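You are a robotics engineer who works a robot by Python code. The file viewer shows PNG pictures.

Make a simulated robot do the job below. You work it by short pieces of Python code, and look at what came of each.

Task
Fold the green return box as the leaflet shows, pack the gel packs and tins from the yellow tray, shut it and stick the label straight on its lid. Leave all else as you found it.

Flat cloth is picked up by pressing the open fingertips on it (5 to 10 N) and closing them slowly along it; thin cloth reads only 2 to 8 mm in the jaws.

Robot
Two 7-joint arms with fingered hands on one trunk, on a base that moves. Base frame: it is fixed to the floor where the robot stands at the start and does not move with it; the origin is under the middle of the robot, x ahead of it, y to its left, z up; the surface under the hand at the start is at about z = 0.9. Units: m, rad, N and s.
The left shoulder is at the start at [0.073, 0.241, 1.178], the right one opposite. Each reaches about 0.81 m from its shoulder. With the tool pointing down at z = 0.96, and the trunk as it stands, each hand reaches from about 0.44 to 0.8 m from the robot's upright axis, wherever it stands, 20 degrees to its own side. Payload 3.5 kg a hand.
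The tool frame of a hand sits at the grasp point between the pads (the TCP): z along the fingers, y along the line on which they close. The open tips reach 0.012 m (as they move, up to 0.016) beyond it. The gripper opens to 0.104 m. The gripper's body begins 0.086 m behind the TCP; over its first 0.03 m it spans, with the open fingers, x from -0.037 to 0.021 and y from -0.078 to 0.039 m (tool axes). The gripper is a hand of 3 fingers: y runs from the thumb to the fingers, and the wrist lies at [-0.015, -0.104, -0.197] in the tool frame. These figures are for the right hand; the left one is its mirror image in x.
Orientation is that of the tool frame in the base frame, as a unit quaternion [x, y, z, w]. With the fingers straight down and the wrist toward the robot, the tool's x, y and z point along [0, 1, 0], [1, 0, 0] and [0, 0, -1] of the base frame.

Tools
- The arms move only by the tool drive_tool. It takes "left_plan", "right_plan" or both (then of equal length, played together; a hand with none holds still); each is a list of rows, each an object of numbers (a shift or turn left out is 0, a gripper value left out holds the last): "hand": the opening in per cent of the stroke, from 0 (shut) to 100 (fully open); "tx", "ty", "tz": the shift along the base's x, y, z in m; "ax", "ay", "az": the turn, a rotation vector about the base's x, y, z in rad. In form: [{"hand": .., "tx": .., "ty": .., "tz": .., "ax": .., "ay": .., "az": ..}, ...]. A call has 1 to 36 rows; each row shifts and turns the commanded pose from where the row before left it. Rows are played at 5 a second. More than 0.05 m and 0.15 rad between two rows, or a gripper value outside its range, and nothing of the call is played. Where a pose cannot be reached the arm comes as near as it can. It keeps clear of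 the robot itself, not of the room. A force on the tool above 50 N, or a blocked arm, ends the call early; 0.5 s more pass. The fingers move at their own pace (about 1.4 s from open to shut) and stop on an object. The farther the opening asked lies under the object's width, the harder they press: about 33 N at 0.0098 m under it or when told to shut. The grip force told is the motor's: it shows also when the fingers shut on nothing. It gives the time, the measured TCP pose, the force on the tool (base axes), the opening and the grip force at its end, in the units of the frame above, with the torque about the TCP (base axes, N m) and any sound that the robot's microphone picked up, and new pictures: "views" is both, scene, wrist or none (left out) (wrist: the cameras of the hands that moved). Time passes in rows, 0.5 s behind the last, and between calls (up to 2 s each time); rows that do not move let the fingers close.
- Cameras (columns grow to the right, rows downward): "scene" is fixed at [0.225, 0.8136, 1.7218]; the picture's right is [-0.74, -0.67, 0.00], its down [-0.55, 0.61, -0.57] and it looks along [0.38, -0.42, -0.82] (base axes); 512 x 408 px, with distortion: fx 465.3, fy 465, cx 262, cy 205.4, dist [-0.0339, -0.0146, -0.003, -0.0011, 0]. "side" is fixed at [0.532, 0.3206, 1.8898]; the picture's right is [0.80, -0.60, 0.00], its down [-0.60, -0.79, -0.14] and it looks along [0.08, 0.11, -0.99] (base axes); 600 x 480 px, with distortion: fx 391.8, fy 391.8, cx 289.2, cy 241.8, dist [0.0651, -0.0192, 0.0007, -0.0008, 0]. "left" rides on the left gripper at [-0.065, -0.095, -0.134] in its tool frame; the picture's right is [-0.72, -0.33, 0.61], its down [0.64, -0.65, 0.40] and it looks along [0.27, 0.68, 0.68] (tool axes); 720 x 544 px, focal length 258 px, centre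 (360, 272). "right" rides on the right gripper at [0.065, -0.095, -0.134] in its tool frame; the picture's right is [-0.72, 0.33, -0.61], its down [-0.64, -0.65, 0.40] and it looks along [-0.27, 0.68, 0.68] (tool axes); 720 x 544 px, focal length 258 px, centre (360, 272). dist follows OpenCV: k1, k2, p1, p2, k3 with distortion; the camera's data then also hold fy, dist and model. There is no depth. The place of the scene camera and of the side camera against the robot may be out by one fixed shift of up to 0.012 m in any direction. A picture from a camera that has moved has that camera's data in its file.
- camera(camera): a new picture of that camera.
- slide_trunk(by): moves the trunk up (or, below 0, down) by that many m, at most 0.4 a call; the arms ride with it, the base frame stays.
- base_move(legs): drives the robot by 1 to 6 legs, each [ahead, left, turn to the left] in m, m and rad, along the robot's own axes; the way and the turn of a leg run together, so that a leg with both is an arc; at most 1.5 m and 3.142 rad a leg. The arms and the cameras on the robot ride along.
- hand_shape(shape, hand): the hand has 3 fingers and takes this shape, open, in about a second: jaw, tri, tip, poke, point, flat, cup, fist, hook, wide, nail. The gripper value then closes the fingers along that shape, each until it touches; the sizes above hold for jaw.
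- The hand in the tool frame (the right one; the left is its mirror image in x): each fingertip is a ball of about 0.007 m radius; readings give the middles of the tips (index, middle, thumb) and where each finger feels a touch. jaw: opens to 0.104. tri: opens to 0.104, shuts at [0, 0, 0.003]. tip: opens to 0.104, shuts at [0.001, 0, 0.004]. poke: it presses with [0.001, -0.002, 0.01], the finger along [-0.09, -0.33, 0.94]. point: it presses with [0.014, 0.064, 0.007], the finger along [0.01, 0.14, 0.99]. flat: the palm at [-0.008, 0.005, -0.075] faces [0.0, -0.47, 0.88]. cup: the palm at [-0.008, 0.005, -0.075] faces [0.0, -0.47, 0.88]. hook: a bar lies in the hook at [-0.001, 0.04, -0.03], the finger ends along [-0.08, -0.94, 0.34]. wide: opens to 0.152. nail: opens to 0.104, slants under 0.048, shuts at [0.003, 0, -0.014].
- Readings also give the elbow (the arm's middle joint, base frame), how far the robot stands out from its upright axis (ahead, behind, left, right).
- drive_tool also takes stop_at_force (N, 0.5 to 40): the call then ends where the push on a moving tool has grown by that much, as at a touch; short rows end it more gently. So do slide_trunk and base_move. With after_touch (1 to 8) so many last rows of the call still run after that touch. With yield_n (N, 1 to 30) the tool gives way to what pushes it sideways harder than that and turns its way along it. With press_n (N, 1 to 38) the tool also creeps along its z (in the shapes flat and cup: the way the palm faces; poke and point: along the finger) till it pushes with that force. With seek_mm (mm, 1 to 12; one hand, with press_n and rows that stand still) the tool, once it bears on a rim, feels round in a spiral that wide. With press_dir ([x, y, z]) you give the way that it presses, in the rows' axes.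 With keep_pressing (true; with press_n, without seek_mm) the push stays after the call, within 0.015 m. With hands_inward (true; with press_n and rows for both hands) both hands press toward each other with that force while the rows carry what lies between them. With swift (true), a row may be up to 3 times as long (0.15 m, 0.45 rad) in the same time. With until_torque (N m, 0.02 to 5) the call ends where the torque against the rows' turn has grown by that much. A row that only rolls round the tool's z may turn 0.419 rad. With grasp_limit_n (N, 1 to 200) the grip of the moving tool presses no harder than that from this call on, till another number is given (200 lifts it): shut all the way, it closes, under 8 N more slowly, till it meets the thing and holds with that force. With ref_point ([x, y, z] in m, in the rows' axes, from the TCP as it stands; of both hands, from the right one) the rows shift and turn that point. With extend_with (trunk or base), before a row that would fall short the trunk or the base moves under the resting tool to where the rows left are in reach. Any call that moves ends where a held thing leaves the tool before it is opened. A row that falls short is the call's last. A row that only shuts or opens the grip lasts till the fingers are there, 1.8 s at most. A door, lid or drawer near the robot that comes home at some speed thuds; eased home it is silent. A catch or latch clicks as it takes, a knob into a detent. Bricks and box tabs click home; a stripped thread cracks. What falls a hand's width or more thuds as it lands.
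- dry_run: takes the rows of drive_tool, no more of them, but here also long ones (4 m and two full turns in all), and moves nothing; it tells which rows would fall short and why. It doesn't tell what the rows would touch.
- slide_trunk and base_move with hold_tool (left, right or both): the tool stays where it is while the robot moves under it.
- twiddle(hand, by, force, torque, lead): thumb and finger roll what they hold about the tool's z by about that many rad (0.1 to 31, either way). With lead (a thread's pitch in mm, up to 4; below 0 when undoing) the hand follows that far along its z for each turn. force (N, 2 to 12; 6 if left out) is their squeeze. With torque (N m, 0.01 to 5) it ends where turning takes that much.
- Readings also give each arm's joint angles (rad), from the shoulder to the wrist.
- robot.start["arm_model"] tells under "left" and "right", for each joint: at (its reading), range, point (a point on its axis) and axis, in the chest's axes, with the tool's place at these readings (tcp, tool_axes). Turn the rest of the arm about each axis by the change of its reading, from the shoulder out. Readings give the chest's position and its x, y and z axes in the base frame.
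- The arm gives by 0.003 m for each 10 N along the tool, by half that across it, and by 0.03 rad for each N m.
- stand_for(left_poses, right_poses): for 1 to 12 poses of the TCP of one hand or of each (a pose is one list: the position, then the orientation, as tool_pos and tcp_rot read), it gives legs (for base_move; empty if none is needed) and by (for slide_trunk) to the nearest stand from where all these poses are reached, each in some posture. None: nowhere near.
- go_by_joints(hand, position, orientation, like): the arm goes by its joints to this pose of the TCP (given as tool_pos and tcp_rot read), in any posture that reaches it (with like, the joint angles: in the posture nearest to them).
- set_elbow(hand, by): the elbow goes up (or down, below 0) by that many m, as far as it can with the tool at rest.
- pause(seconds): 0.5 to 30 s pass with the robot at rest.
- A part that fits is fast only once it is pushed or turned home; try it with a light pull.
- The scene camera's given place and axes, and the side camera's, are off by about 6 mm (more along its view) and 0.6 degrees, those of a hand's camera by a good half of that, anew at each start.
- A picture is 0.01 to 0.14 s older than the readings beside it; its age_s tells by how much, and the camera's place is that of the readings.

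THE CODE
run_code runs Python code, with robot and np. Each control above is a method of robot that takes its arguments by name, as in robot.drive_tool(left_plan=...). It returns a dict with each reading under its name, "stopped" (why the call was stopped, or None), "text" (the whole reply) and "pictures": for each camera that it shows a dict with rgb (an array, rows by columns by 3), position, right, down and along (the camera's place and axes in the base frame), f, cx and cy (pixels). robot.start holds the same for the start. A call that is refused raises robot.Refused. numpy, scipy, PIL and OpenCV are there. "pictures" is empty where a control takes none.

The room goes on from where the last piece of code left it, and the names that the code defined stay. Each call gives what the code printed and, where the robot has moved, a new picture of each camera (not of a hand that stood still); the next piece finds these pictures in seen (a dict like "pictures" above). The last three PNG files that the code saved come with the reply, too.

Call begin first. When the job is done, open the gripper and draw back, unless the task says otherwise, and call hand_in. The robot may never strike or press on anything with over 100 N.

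Request:
begin()

```text
The code runs in /workdir/runs/start0.
time: 0.0
left_tool_pos: [0.3736, 0.4286, 1.0547]
left_tcp_rot: [0.708, 0.706, -0.001, 0.0]
left_force: [-0.1, -0.2, 0.4]
left_wrist_torque: [-0.01, -0.01, 0.01]
left_width: 0.1036
left_grasp_force: 0.0
left_shape: jaw
left_fingertips: [[-0.0062, 0.0574, 0.0031], [0.0109, 0.0586, 0.0039], [0.0003, -0.0587, 0.0021]]
left_joint angles: [0.101, 1.075, 0.723, 2.299, 1.264, -1.791, 0.367]
left_elbow: [0.0875, 0.5128, 1.0514]
right_tool_pos: [0.4711, 0.038, 1.0637]
right_tcp_rot: [0.707, 0.707, 0.001, 0.001]
right_force: [-0.2, 0.0, 0.2]
right_wrist_torque: [-0.01, -0.02, 0.0]
right_width: 0.1034
right_grasp_force: 0.0
right_shape: jaw
right_fingertips: [[0.0058, 0.0578, 0.0028], [-0.0111, 0.0592, 0.0041], [0.0, -0.0587, 0.0018]]
right_joint angles: [1.714, 0.108, -1.286, 1.812, -2.182, 1.874, -1.63]
right_elbow: [0.3743, -0.2444, 1.1855]
trunk travel left (down, up): [-0.275, 0.479]
robot x, y, heading: [-0.0003, -0.0032, 0.002]
stands out: [0.547, 0.24, 0.586, 0.307]
chest position: [0.0532, -0.0003, 1.1821]
chest axes: [[0.989, 0.0, -0.1482], [0.0, 1.0, 0.0], [0.1482, 0.0, 0.989]]
at 0 s; pictures: scene, right, left, side
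```

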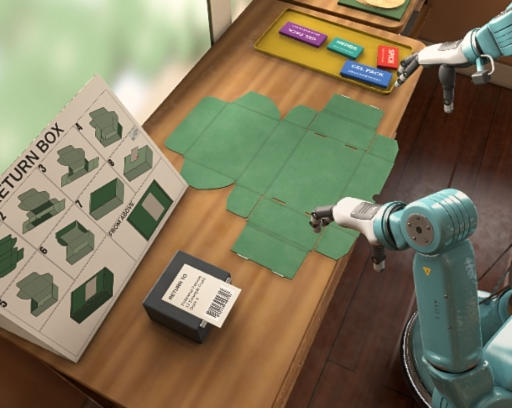

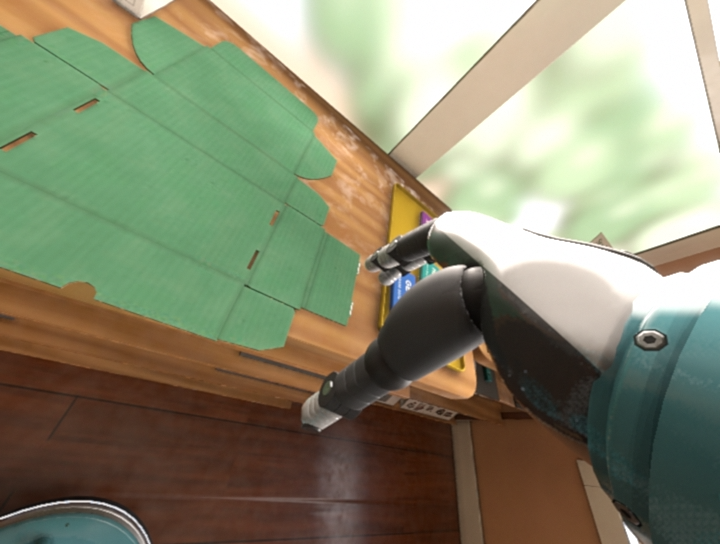

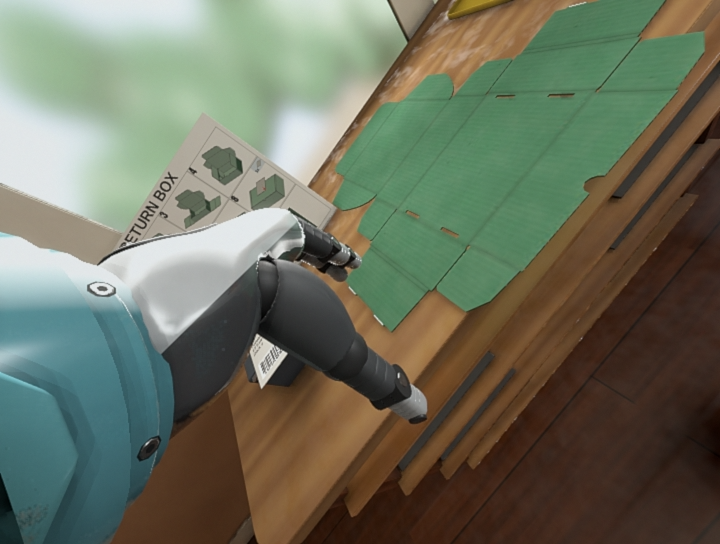

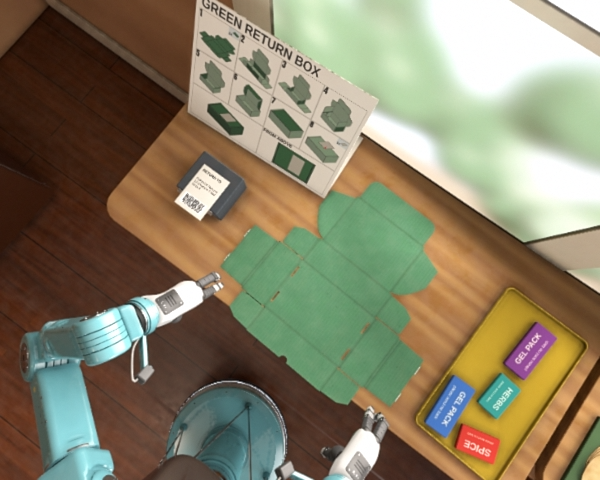

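```python
import cv2, json
from PIL import Image
print(robot.start.keys())
for k,v in robot.start['pictures'].items():
    print(k,{a:(b if a!='rgb' else b.shape) for a,b in v.items()})
print(robot.start['arm_model'])
P=robot.start['pictures']
def crop(img,x0,y0,x1,y1,s,name):
    c=img[y0:y1,x0:x1]
    c=cv2.resize(c,None,fx=s,fy=s,interpolation=cv2.INTER_CUBIC)
    Image.fromarray(c).save(name)
crop(P['side']['rgb'],180,0,390,210,5,'a.png')
crop(P['scene']['rgb'],0,60,200,370,4,'b.png')
crop(P['side']['rgb'],200,160,460,420,4,'c.png')
```

```text
dict_keys(['stopped', 'text', 'time', 'left_tool_pos', 'left_tcp_rot', 'left_force', 'left_wrist_torque', 'left_width', 'left_grasp_force', 'left_shape', 'left_fingertips', 'left_joint angles', 'left_elbow', 'right_tool_pos', 'right_tcp_rot', 'right_force', 'right_wrist_torque', 'right_width', 'right_grasp_force', 'right_shape', 'right_fingertips', 'right_joint angles', 'right_elbow', 'trunk travel left (down, up)', 'robot x, y, heading', 'stands out', 'chest position', 'chest axes', 'pictures', 'arm_model'])
scene {'position': array([0.225 , 0.8136, 1.7218]), 'right': array([-0.7389, -0.6738,  0.    ]), 'down': array([-0.5543,  0.6078, -0.5686]), 'along': array([ 0.3832, -0.4202, -0.8226]), 'f': 465.3, 'cx': 262.0, 'cy': 205.4, 'fy': 465.0, 'dist': array([-0.0339, -0.0146, -0.003 , -0.0011,  0.    ]), 'model': 'radial', 'age_s': 0.036, 'rgb': (408, 512, 3)}
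right {'position': array([0.3759, 0.1019, 1.1989]), 'right': array([ 0.3269, -0.72  ,  0.612 ]), 'down': array([-0.6535, -0.6401, -0.4039]), 'along': array([ 0.6826, -0.268 , -0.6799]), 'f': 257.6, 'cx': 360.0, 'cy': 272.0, 'age_s': 0.024, 'rgb': (544, 720, 3)}
left {'position': array([0.2782, 0.3622, 1.1887]), 'right': array([-0.3254, -0.7187, -0.6144]), 'down': array([-0.6535,  0.6405, -0.4033]), 'along': array([ 0.6834,  0.2702, -0.6781]), 'f': 257.6, 'cx': 360.0, 'cy': 272.0, 'age_s': 0.032, 'rgb': (544, 720, 3)}
side {'position': array([0.532 , 0.3206, 1.8898]), 'right': array([ 0.799 , -0.6014,  0.    ]), 'down': array([-0.5956, -0.7913, -0.1381]), 'along': array([ 0.0831,  0.1104, -0.9904]), 'f': 391.8, 'cx': 289.2, 'cy': 241.8, 'fy': 391.8, 'dist': array([ 0.0651, -0.0192,  0.0007, -0.0008,  0.    ]), 'model': 'radial', 'age_s': 0.038, 'rgb': (480, 600, 3)}
{'left': {'at': [0.10036, 1.07495, 0.72204, 2.29808, 1.26327, -1.79088, 0.36652], 'range': [[-1.15192, 2.96706], [-0.40143, 2.56563], [-2.56563, 2.56563], [0.03491, 2.51327], [-2.86234, 2.86234], [-2.00713, 2.00713], [-3.00197, 3.00197]], 'point': [[0.02, 0.1735, 0.0], [0.02, 0.2405, 0.0], [0.0243, 0.3201, -0.0428], [0.0542, 0.5148, -0.124], [0.1113, 0.5085, -0.0501], [0.2027, 0.4423, 0.1019], [0.2419, 0.4423, 0.0633]], 'axis': [[0.0, -1.0, 0.0], [0.995, 0.0, 0.1002], [-0.0477, -0.8795, 0.4734], [0.7238, -0.3571, -0.5905], [-0.4825, 0.3498, -0.803], [-0.251, -0.9336, -0.2558], [-0.7136, -0.0001, 0.7006]], 'slides': [False, False, False, False, False, False, False], 'tcp': [0.3352, 0.4273, -0.0777], 'tool_axes': [[-0.0001, 1.0, 0.0001], [0.9889, 0.0001, 0.1483], [0.1483, 0.0001, -0.9889]]}, 'right': {'at': [1.71356, 0.10734, -1.28718, 1.8113, -2.18184, 1.87466, -1.62926], 'range': [[-1.15192, 2.96706], [-0.40143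, 2.56563], [-2.56563, 2.56563], [0.03491, 2.51327], [-2.86234, 2.86234], [-2.00713, 2.00713], [-3.00197, 3.00197]], 'point': [[0.02, -0.1735, 0.0], [0.02, -0.2405, 0.0], [0.109, -0.2502, 0.0128], [0.3186, -0.2454, 0.0511], [0.331, -0.157, 0.0792], [0.298, 0.0233, 0.1265], [0.3372, 0.0233, 0.0879]], 'axis': [[0.0, -1.0, 0.0], [0.1423, 0.0, -0.9898], [0.9841, -0.1072, 0.1415], [-0.1663, -0.2783, 0.946], [-0.1742, 0.9526, 0.2496], [-0.6995, 0.0587, -0.7122], [0.7135, -0.0001, -0.7007]], 'slides': [False, False, False, False, False, False, False], 'tcp': [0.4305, 0.0384, -0.0531], 'tool_axes': [[0.0002, 1.0, 0.0001], [0.989, -0.0002, 0.1481], [0.1481, 0.0, -0.989]]}}
at 0 s; pictures: a.png, b.png, c.png
```

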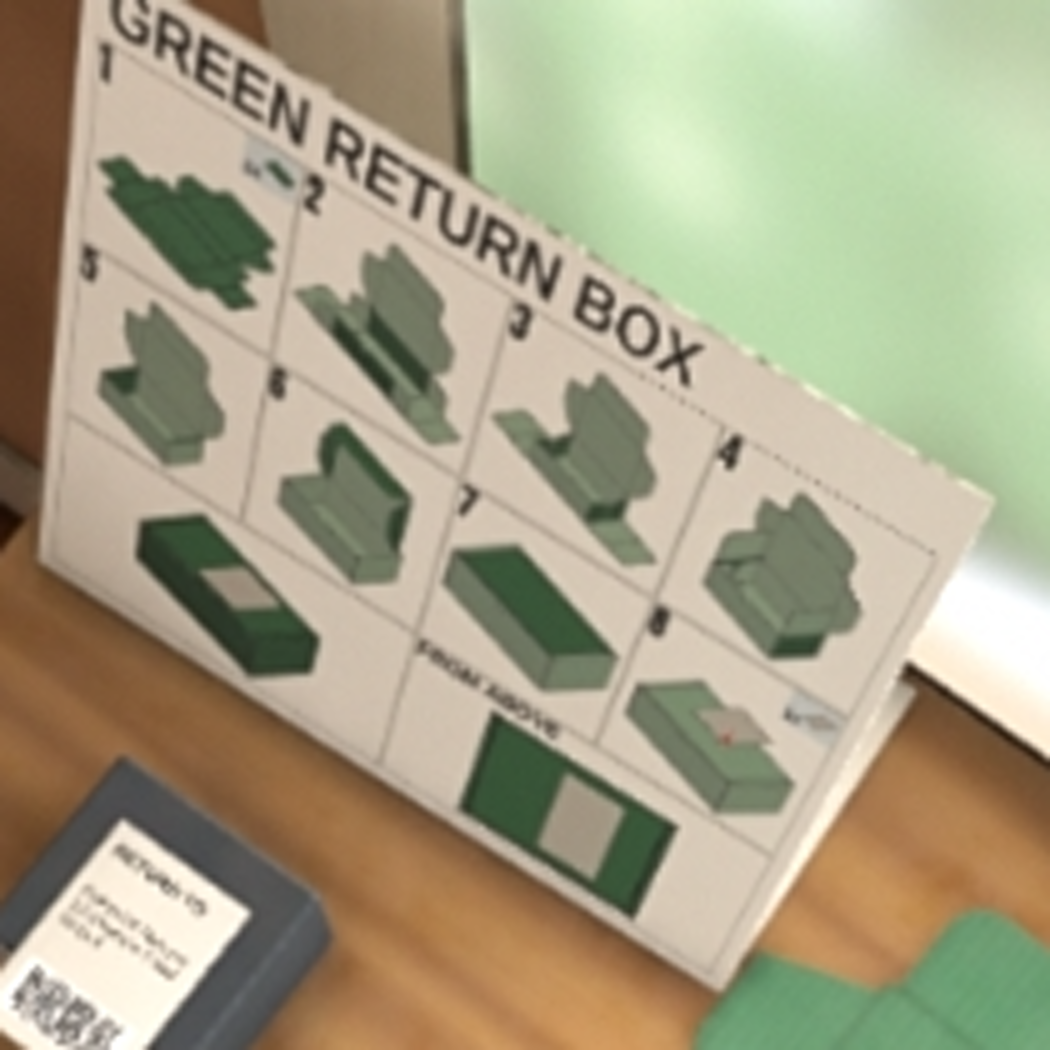

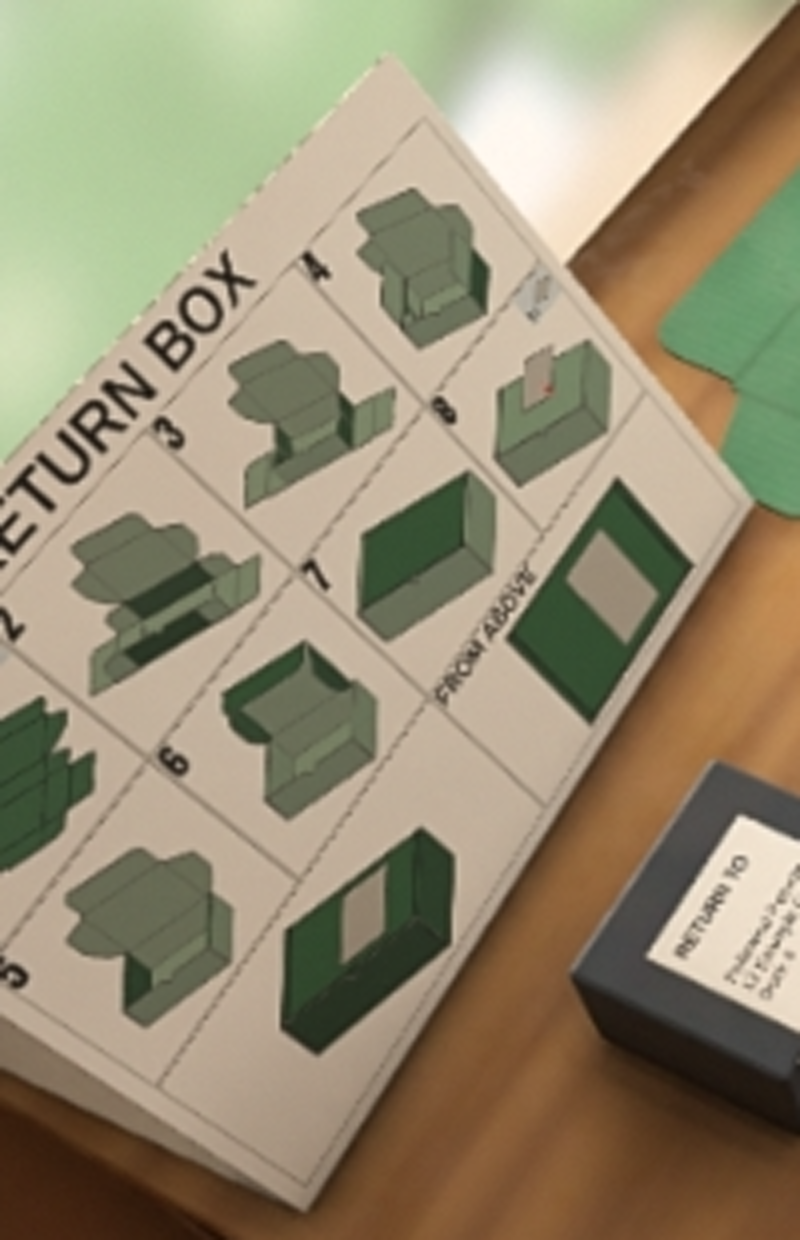

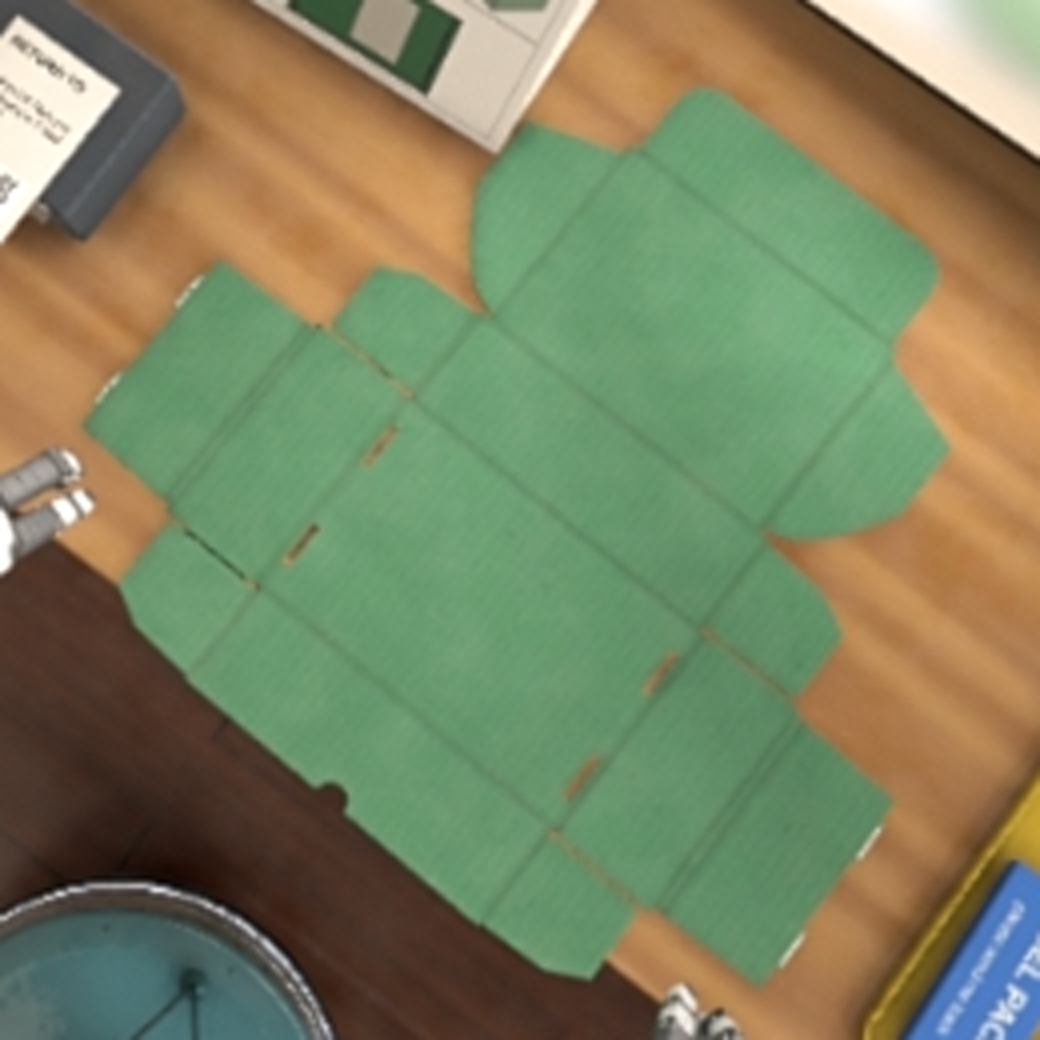

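```python
from scipy.spatial.transform import Rotation as Rot
np.set_printoptions(precision=4,suppress=True,linewidth=160)
def proj(c,X):
    X=np.asarray(X,float); sh=X.shape[:-1]; X=X.reshape(-1,3)-c['position']
    z=X@c['along']; x=(X@c['right'])/z; y=(X@c['down'])/z
    if 'dist' in c and c['dist'] is not None:
        k1,k2,p1,p2,k3=c['dist']; r2=x*x+y*y; rad=1+k1*r2+k2*r2**2+k3*r2**3
        x,y=x*rad+2*p1*x*y+p2*(r2+2*x*x), y*rad+p1*(r2+2*y*y)+2*p2*x*y
    u=c['f']*x+c['cx']; v=c.get('fy',c['f'])*y+c['cy']
    u[z<=0]=-1e4; v[z<=0]=-1e4
    return np.stack([u,v],-1).reshape(sh+(2,))
def ray(c,u,v):
    x=(u-c['cx'])/c['f']; y=(v-c['cy'])/c.get('fy',c['f'])
    if 'dist' in c and c['dist'] is not None:
        K=np.array([[c['f'],0,c['cx']],[0,c.get('fy',c['f']),c['cy']],[0,0,1]])
        x,y=cv2.undistortPoints(np.array([[[u,v]]],float),K,np.array(c['dist'],float))[0,0]
    d=x*c['right']+y*c['down']+c['along']
    return d/np.linalg.norm(d)
def bp(c,u,v,z=0.9):
    d=ray(c,u,v); return c['position']+d*(z-c['position'][2])/d[2]
def tri(obs):
    A=np.zeros((3,3)); b=np.zeros(3)
    for c,u,v in obs:
        d=ray(c,u,v); M=np.eye(3)-np.outer(d,d); A+=M; b+=M@c['position']
    X=np.linalg.solve(A,b)
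    return X,[np.round(proj(c,X)-[u,v],1) for c,u,v in obs]
def ortho(c,xr,yr,z=0.9,res=0.001,name=None,grid=0.05):
    # picture: up = +x, left = +y
    xs=np.arange(xr[1],xr[0],-res); ys=np.arange(yr[1],yr[0],-res)
    Y,X=np.meshgrid(ys,xs); Pn=np.stack([X,Y,np.full_like(X,z)],-1)
    uv=proj(c,Pn).astype(np.float32)
    im=cv2.remap(c['rgb'],uv[...,0],uv[...,1],cv2.INTER_CUBIC)
    im=np.ascontiguousarray(im)
    if grid:
        for gx in np.arange(np.ceil(xr[0]/grid)*grid,xr[1],grid):
            r=int(round((xr[1]-gx)/res)); cv2.putText(im,'%.2f'%gx,(0,r+4),0,0.4,(255,255,0),1)
            for gy in np.arange(np.ceil(yr[0]/grid)*grid,yr[1],grid):
                cc=int(round((yr[1]-gy)/res)); cv2.drawMarker(im,(cc,r),(255,255,0),cv2.MARKER_CROSS,5,1)
        for gy in np.arange(np.ceil(yr[0]/grid)*grid,yr[1],grid):
            cc=int(round((yr[1]-gy)/res)); cv2.putText(im,'%.2f'%gy,(cc-15,12),0,0.4,(255,255,0),1)
    if name: Image.fromarray(im).save(name)
    return im
P0=P
ortho(P['side'],(0.3,1.15),(-0.4,0.95),name='a.png');
ortho(P['scene'],(0.3,1.15),(-0.4,0.95),name='b.png');
ortho(P['right'],(0.3,1.15),(-0.4,0.95),name='c.png');
```

```text
at 0 s; pictures: a.png, b.png, c.png
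```

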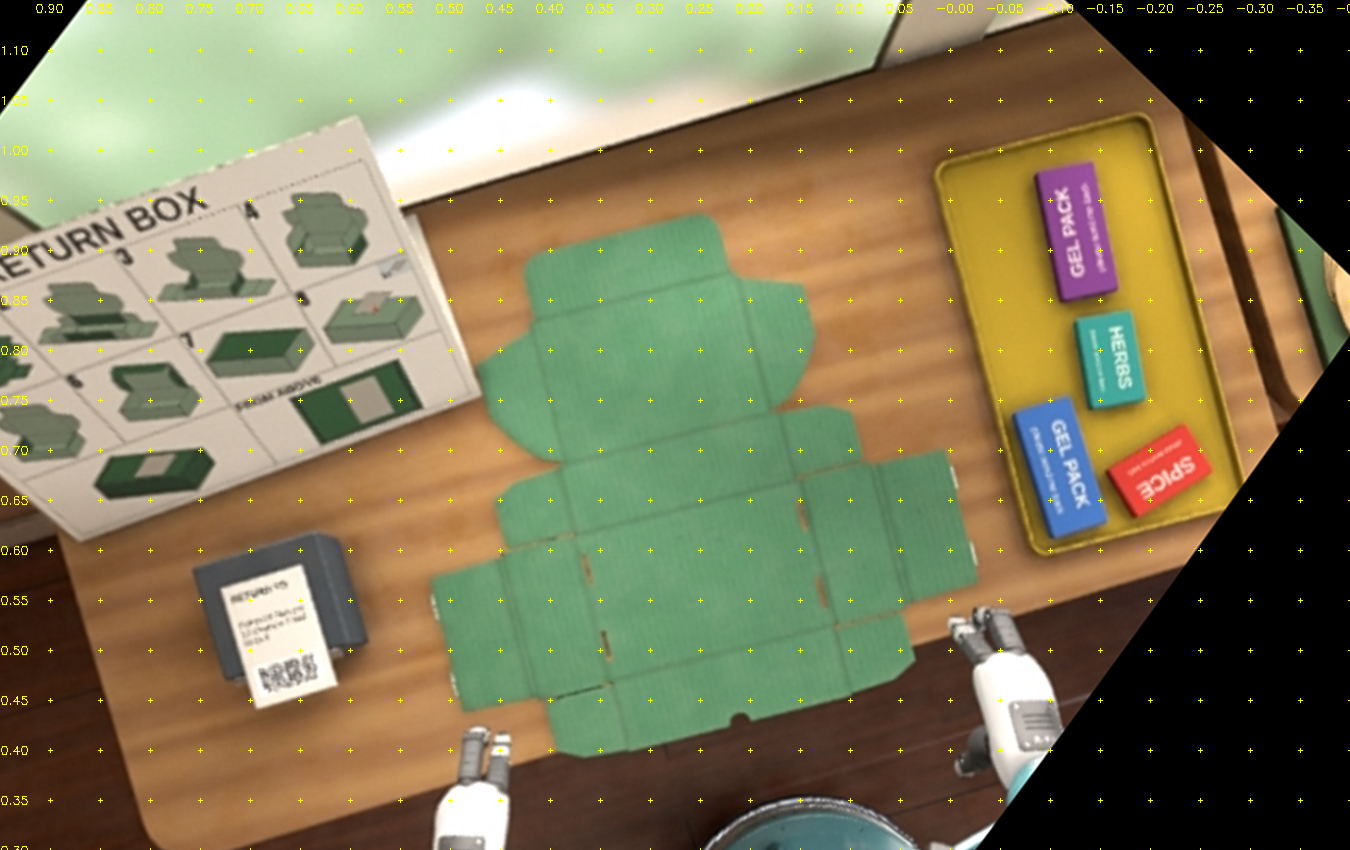

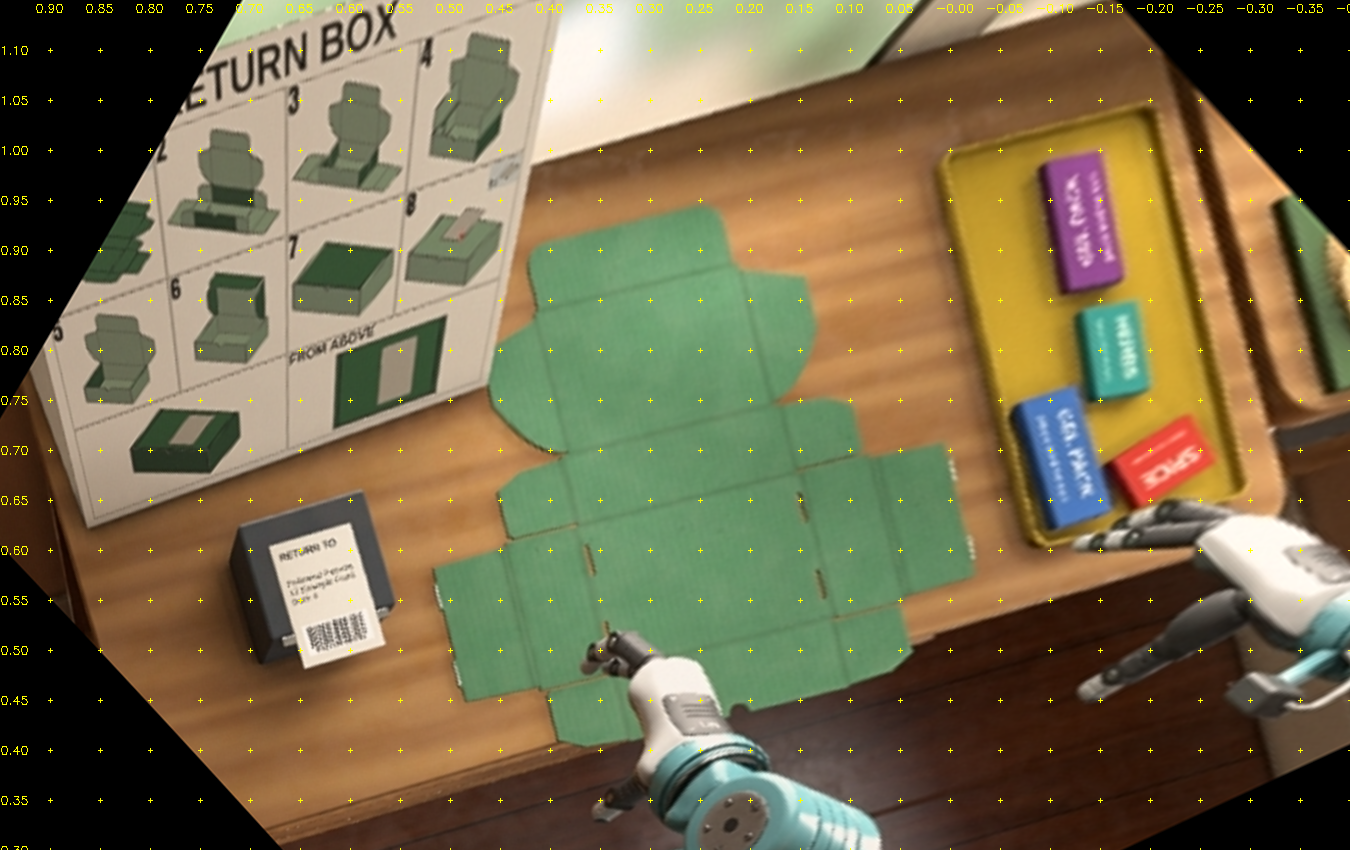

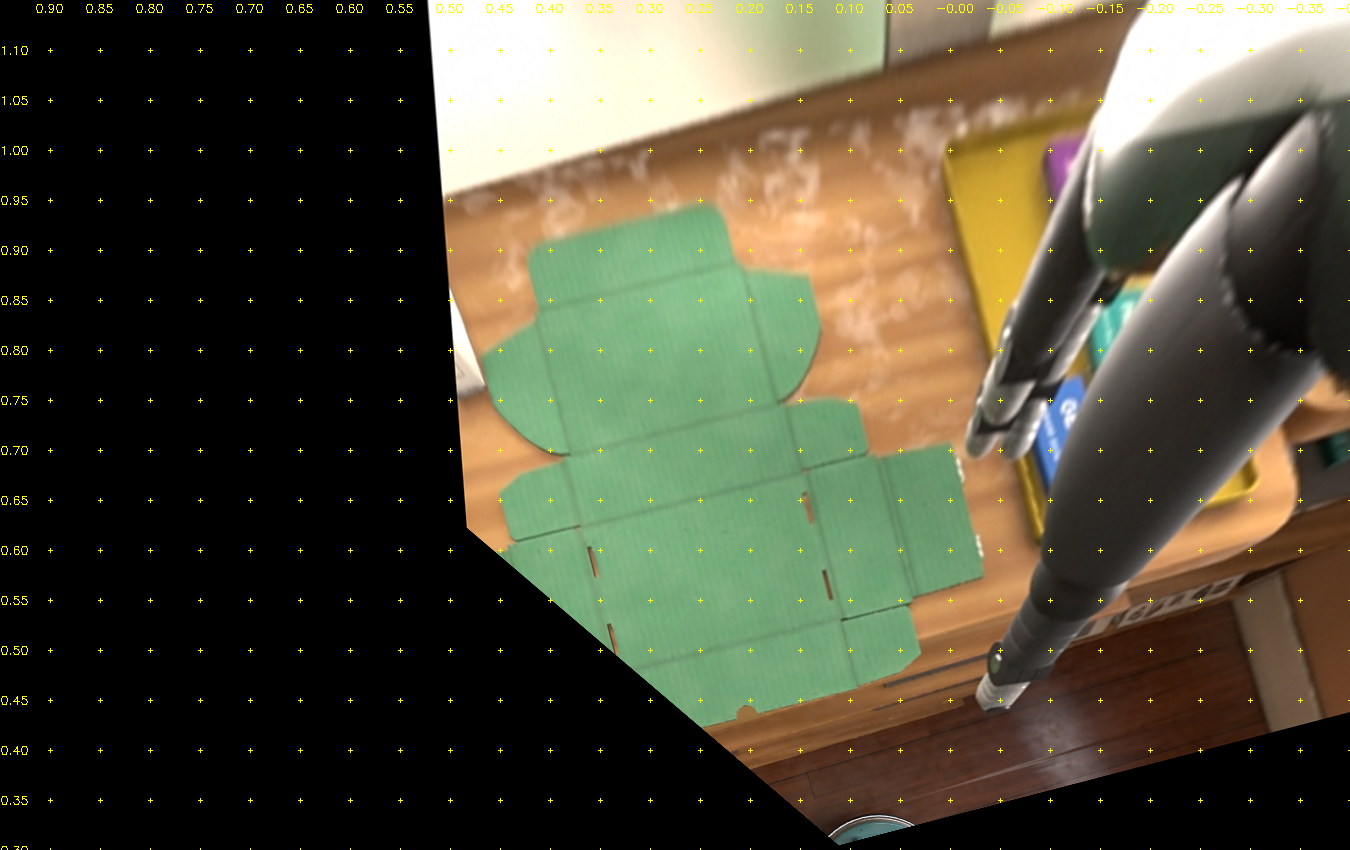

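```python
S=dict(robot.start)
def upd(r):
    for k,v in r.items():
        if k!='pictures': S[k]=v
    return r
def pose(h): return np.array(S[h+'_tool_pos'],float), Rot.from_quat(S[h+'_tcp_rot'])
def brief(r,hs=('left','right')):
    print('t',r.get('time'),'stopped:',r.get('stopped'), '| sound:',[l for l in r['text'].split('\n') if 'sound' in l.lower() or 'click' in l.lower() or 'thud' in l.lower()])
    for h in hs:
        print(' ',h,np.array(r[h+'_tool_pos']),np.array(r[h+'_tcp_rot']),'F',r[h+'_force'],'w',r[h+'_width'],'g',r[h+'_grasp_force'])
r=upd(robot.base_move(legs=[[0,0,0.253],[0.0,0.08,0]]))
print(r['text'])
```

```text
time: 2.2
left_tool_pos: [0.2346, 0.5851, 1.0551]
left_tcp_rot: [0.612, 0.791, 0.0, -0.001]
left_force: [-0.2, 0.4, -0.7]
left_wrist_torque: [-0.03, 0.03, 0.0]
left_width: 0.1036
left_grasp_force: 0.0
left_shape: jaw
left_fingertips: [[-0.0062, 0.0574, 0.0031], [0.0109, 0.0586, 0.0039], [0.0003, -0.0587, 0.0021]]
left_joint angles: [0.101, 1.075, 0.723, 2.299, 1.264, -1.791, 0.367]
left_elbow: [-0.0614, 0.5977, 1.0509]
right_tool_pos: [0.427, 0.2329, 1.0644]
right_tcp_rot: [0.613, 0.79, 0.0, -0.001]
right_force: [0.0, 0.0, -0.1]
right_wrist_torque: [-0.01, 0.0, 0.0]
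right_width: 0.1034
right_grasp_force: 0.1
right_shape: jaw
right_fingertips: [[0.0058, 0.0578, 0.0028], [-0.0111, 0.0592, 0.0041], [0.0, -0.0587, 0.0018]]
right_joint angles: [1.714, 0.108, -1.286, 1.812, -2.182, 1.874, -1.63]
right_elbow: [0.4067, -0.0691, 1.1843]
trunk travel left (down, up): [-0.275, 0.479]
robot x, y, heading: [-0.0222, 0.076, 0.251]
stands out: [0.547, 0.24, 0.587, 0.306]
chest position: [0.0315, 0.091, 1.1806]
chest axes: [[0.9578, 0.2461, -0.1483], [-0.249, 0.9685, -0.0005], [0.1435, 0.0374, 0.9889]]
at 2 s; pictures: scene, right, left, side
```

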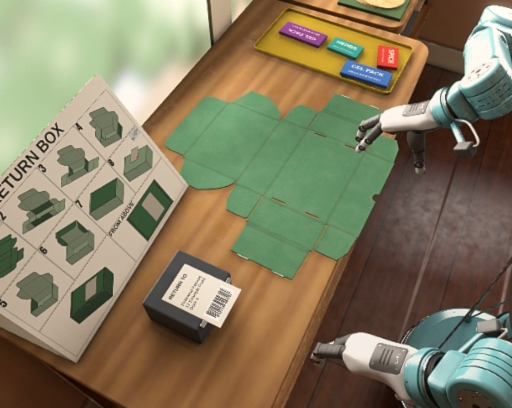

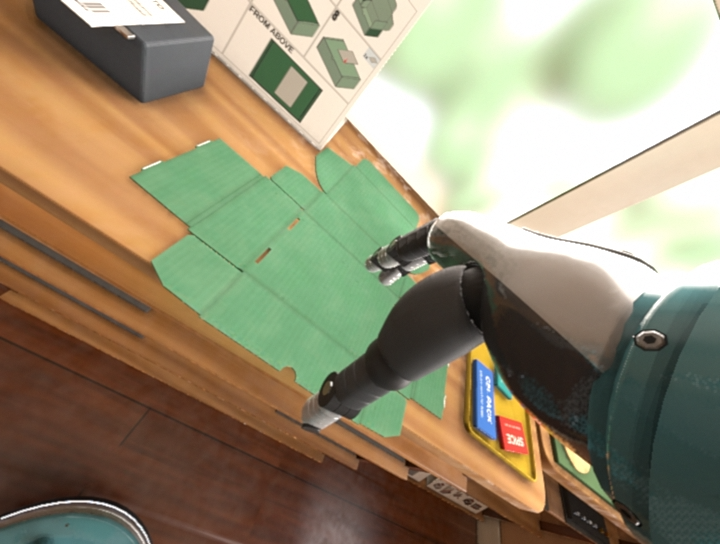

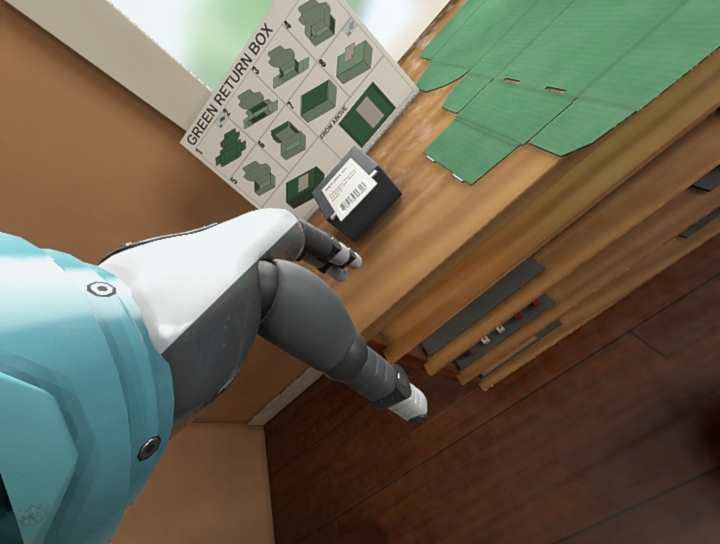

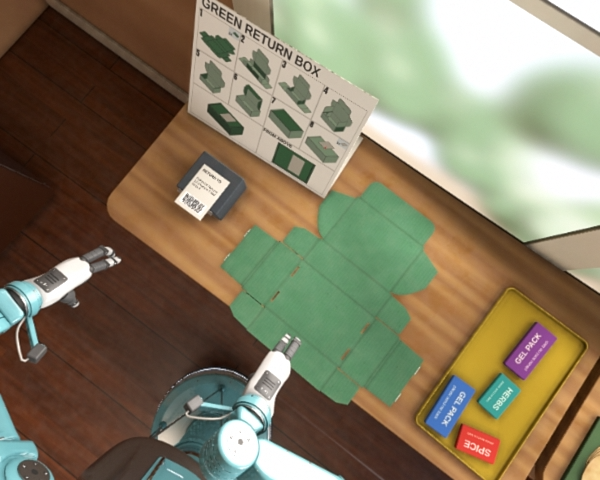

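```python
P1=dict(seen)
print('leaf top right',tri([(P0['side'],378.5,99.5),(P0['scene'],96,73.5),(P0['left'],205,113)]))
print('leaf bot right',tri([(P0['side'],324,198),(P0['scene'],188,185.5),(P1['right'],322,149),(P1['left'],418,90)]))
print('leaf bot left',tri([(P0['side'],188,112),(P0['scene'],77,363)]))
crop(P1['left']['rgb'],290,110,450,270,6,'a.png')
crop(P0['scene']['rgb'],130,235,260,355,8,'b.png')
crop(P0['side']['rgb'],160,140,260,240,9,'c.png')
```

```text
leaf top right (array([0.9042, 0.5167, 1.1616]), [array([2.4, 1. ]), array([0.7, 1.2]), array([-2.4,  1.1])])
leaf bot right (array([0.7587, 0.4636, 0.9079]), [array([ 2.2, -0. ]), array([ 1.8, -1. ]), array([-3.2, -1.4]), array([-1.1,  0.6])])
leaf bot left (array([0.6096, 0.8596, 0.9191]), [array([ 0.1, -0.7]), array([1. , 0.1])])
at 2 s; pictures: a.png, b.png, c.png
```

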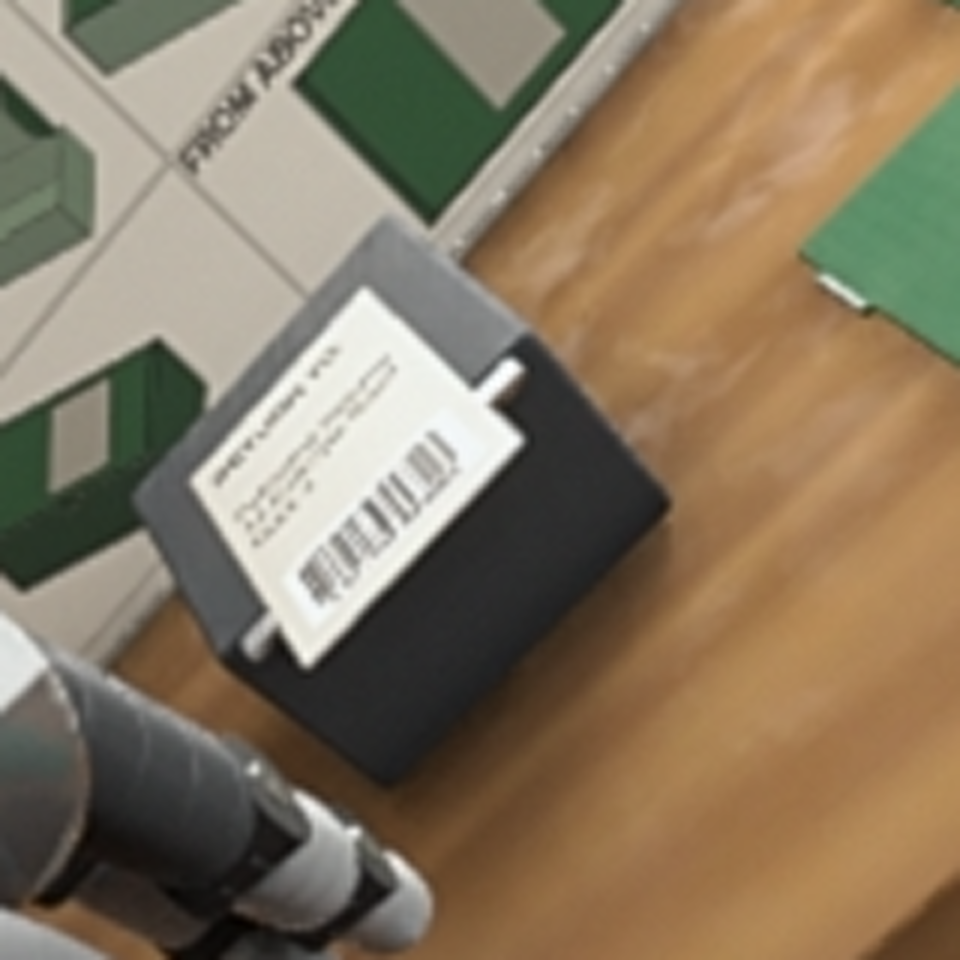

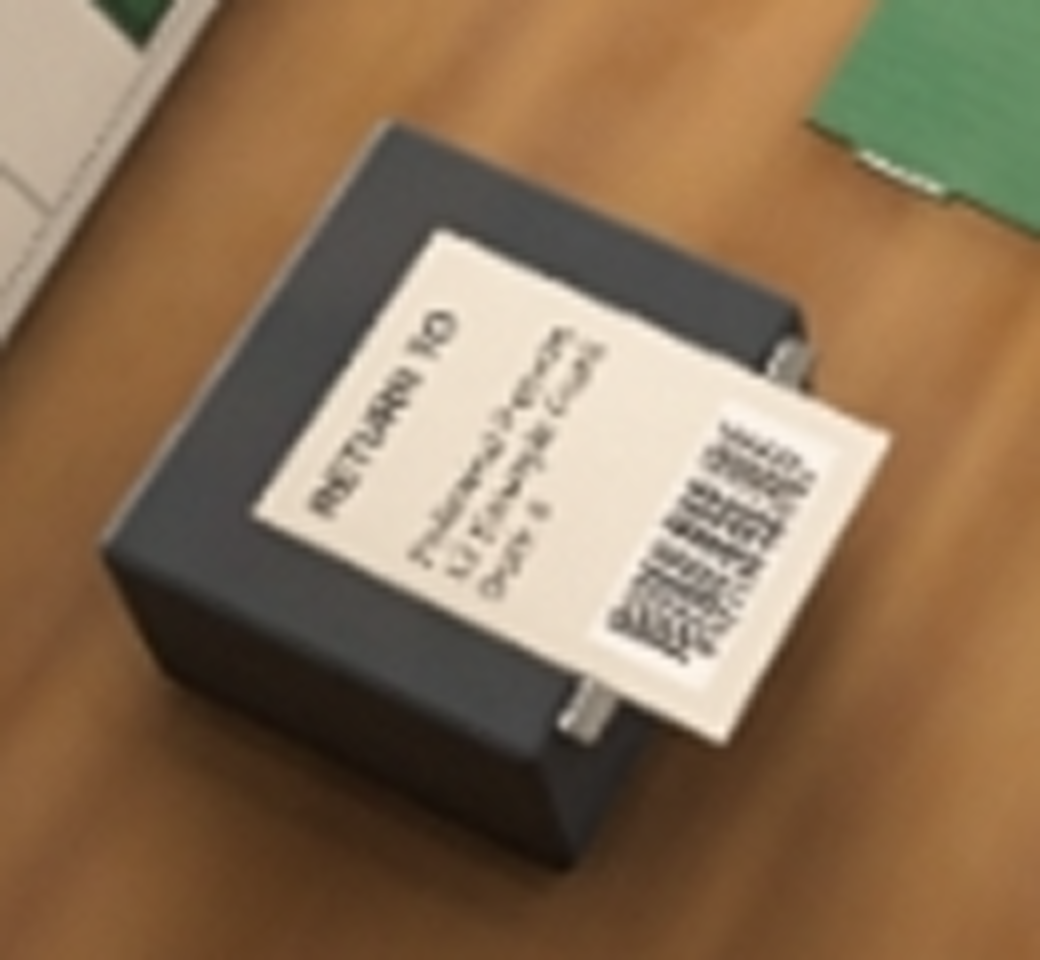

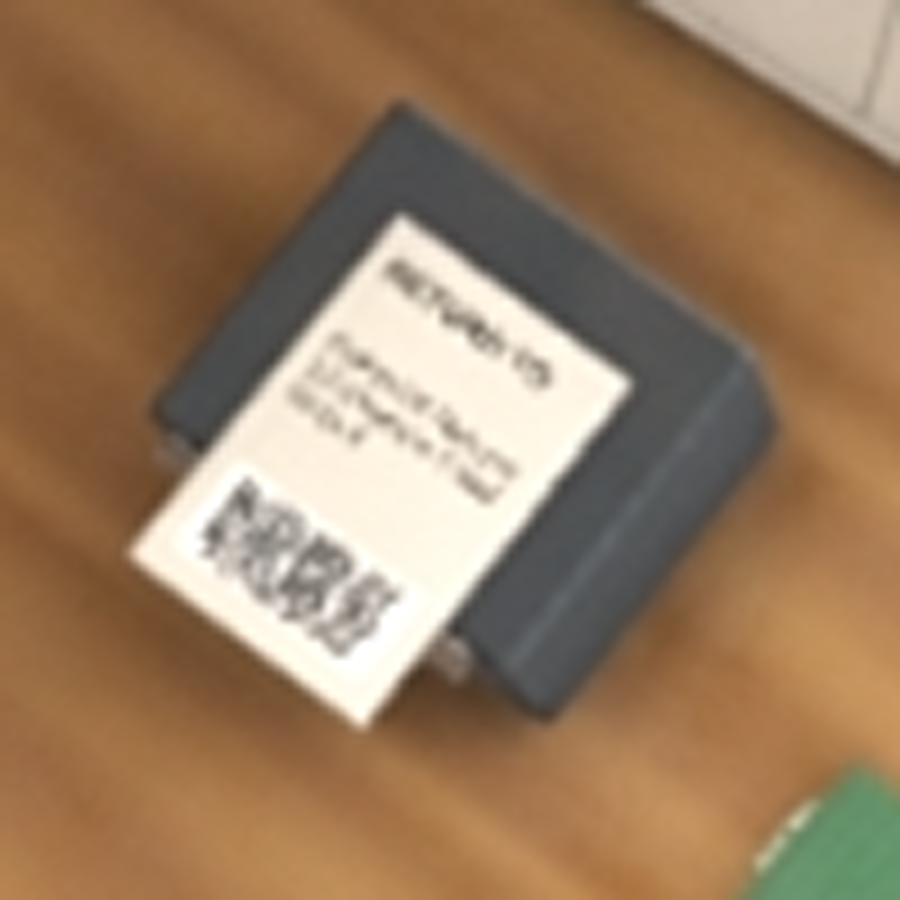

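```python
R0=Rot.from_matrix(np.array([[0,1,0],[1,0,0],[0,0,-1]]).T)
def Rz(a): return Rot.from_rotvec([0,0,a])
def Rx(a): return Rot.from_rotvec([a,0,0])
def Ry(a): return Rot.from_rotvec([0,a,0])
def mkrow(dp,dr,hand=None):
    d=dict(tx=float(dp[0]),ty=float(dp[1]),tz=float(dp[2]),ax=float(dr[0]),ay=float(dr[1]),az=float(dr[2]))
    if hand is not None: d['hand']=float(np.clip(hand,0,100))
    return d
def nsteps(p,R,q,Q,step,rstep):
    return max(1,int(np.ceil(np.linalg.norm(q-p)/step-1e-9)),int(np.ceil((Q*R.inv()).magnitude()/rstep-1e-9)))
def rows_for(h,wps,step=0.03,rstep=0.12,start=None,ns=None):
    p,R=start if start is not None else pose(h)
    rows=[]
    for i,w in enumerate(wps):
        q=p if w[0] is None else np.array(w[0],float); Q=R if w[1] is None else w[1]
        hd=w[2] if len(w)>2 else None
        n=ns[i] if ns is not None else nsteps(p,R,q,Q,step,rstep)
        dr=(Q*R.inv()).as_rotvec()/n
        for k in range(n): rows.append(mkrow((q-p)/n,dr,hd))
        p,R=q,Q
    return rows
def play(L=None,Rr=None,quiet=False,**kw):
    n=max(len(L or []),len(Rr or []))
    z=mkrow([0,0,0],[0,0,0])
    if L: L=L+[z]*(n-len(L))
    if Rr: Rr=Rr+[z]*(n-len(Rr))
    for i in range(0,n,36):
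        a={}
        if L: a['left_plan']=L[i:i+36]
        if Rr: a['right_plan']=Rr[i:i+36]
        r=upd(robot.drive_tool(**a,**kw))
        if r['stopped']: break
    if not quiet: brief(r,[h for h,x in (('left',L),('right',Rr)) if x])
    return r
def go(h,wps,step=0.03,rstep=0.12,start=None,**kw):
    rows=rows_for(h,wps,step,rstep,start)
    return play(L=rows,**kw) if h=='left' else play(Rr=rows,**kw)
def dry(h,wps,step=0.05,rstep=0.15):
    rows=rows_for(h,wps,10,3)
    r=robot.dry_run(**{h+'_plan':rows}); print(r['text']); return r
Q=Rz(0.35)*Ry(-0.35)*R0
dry('left',[([0.40,0.62,1.12],Q),([0.60,0.66,1.10],Q)])
```

```text
every row is in reach
left fingertips at the last pose, as now bent (base frame): [[0.655, 0.672, 1.117], [0.65, 0.689, 1.116], [0.549, 0.64, 1.077]]
at 2 s; pictures: scene, side
```

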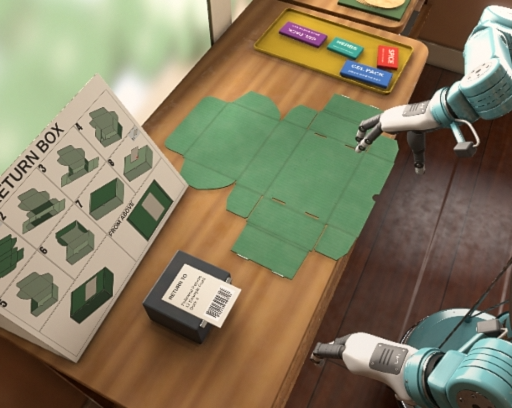

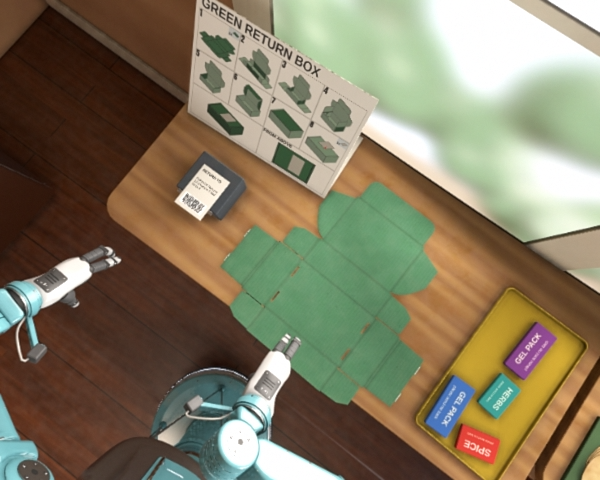

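```python
Q=Rz(0.5)*R0
r=go('left',[([0.40,0.62,1.10],Q,10),([0.64,0.72,1.05],Q)],views='wrist')
c=r['pictures']['left']
def rectify(c,O,ex,ey,W,H,res,name=None):
    a=np.arange(0,W,res); b=np.arange(0,H,res); A,B=np.meshgrid(a,b)
    X=np.array(O)+A[...,None]*ex+B[...,None]*ey
    uv=proj(c,X).astype(np.float32)
    im=cv2.remap(c['rgb'],uv[...,0],uv[...,1],cv2.INTER_CUBIC)
    if name: Image.fromarray(im).save(name)
    return im
br=np.array([0.7587,0.4636,0.9079]); tr=np.array([0.9042,0.5167,1.1616]); bl=np.array([0.614,0.862,0.9079])
lex=(br-bl)/np.linalg.norm(br-bl); ley=(br-tr)/np.linalg.norm(br-tr)
LO=tr+(bl-br)-0.02*lex-0.02*ley
rectify(c,LO,lex,ley,0.47,0.34,0.00035,'a.png');
```

```text
t 5.9 stopped: None | sound: []
  left [0.5599 0.6863 1.0655] [0.511 0.859 0.001 0.001] F [0.4, 0.7, -0.4] w 0.0089 g 0.1
at 6 s; pictures: scene, left, side, a.png
```

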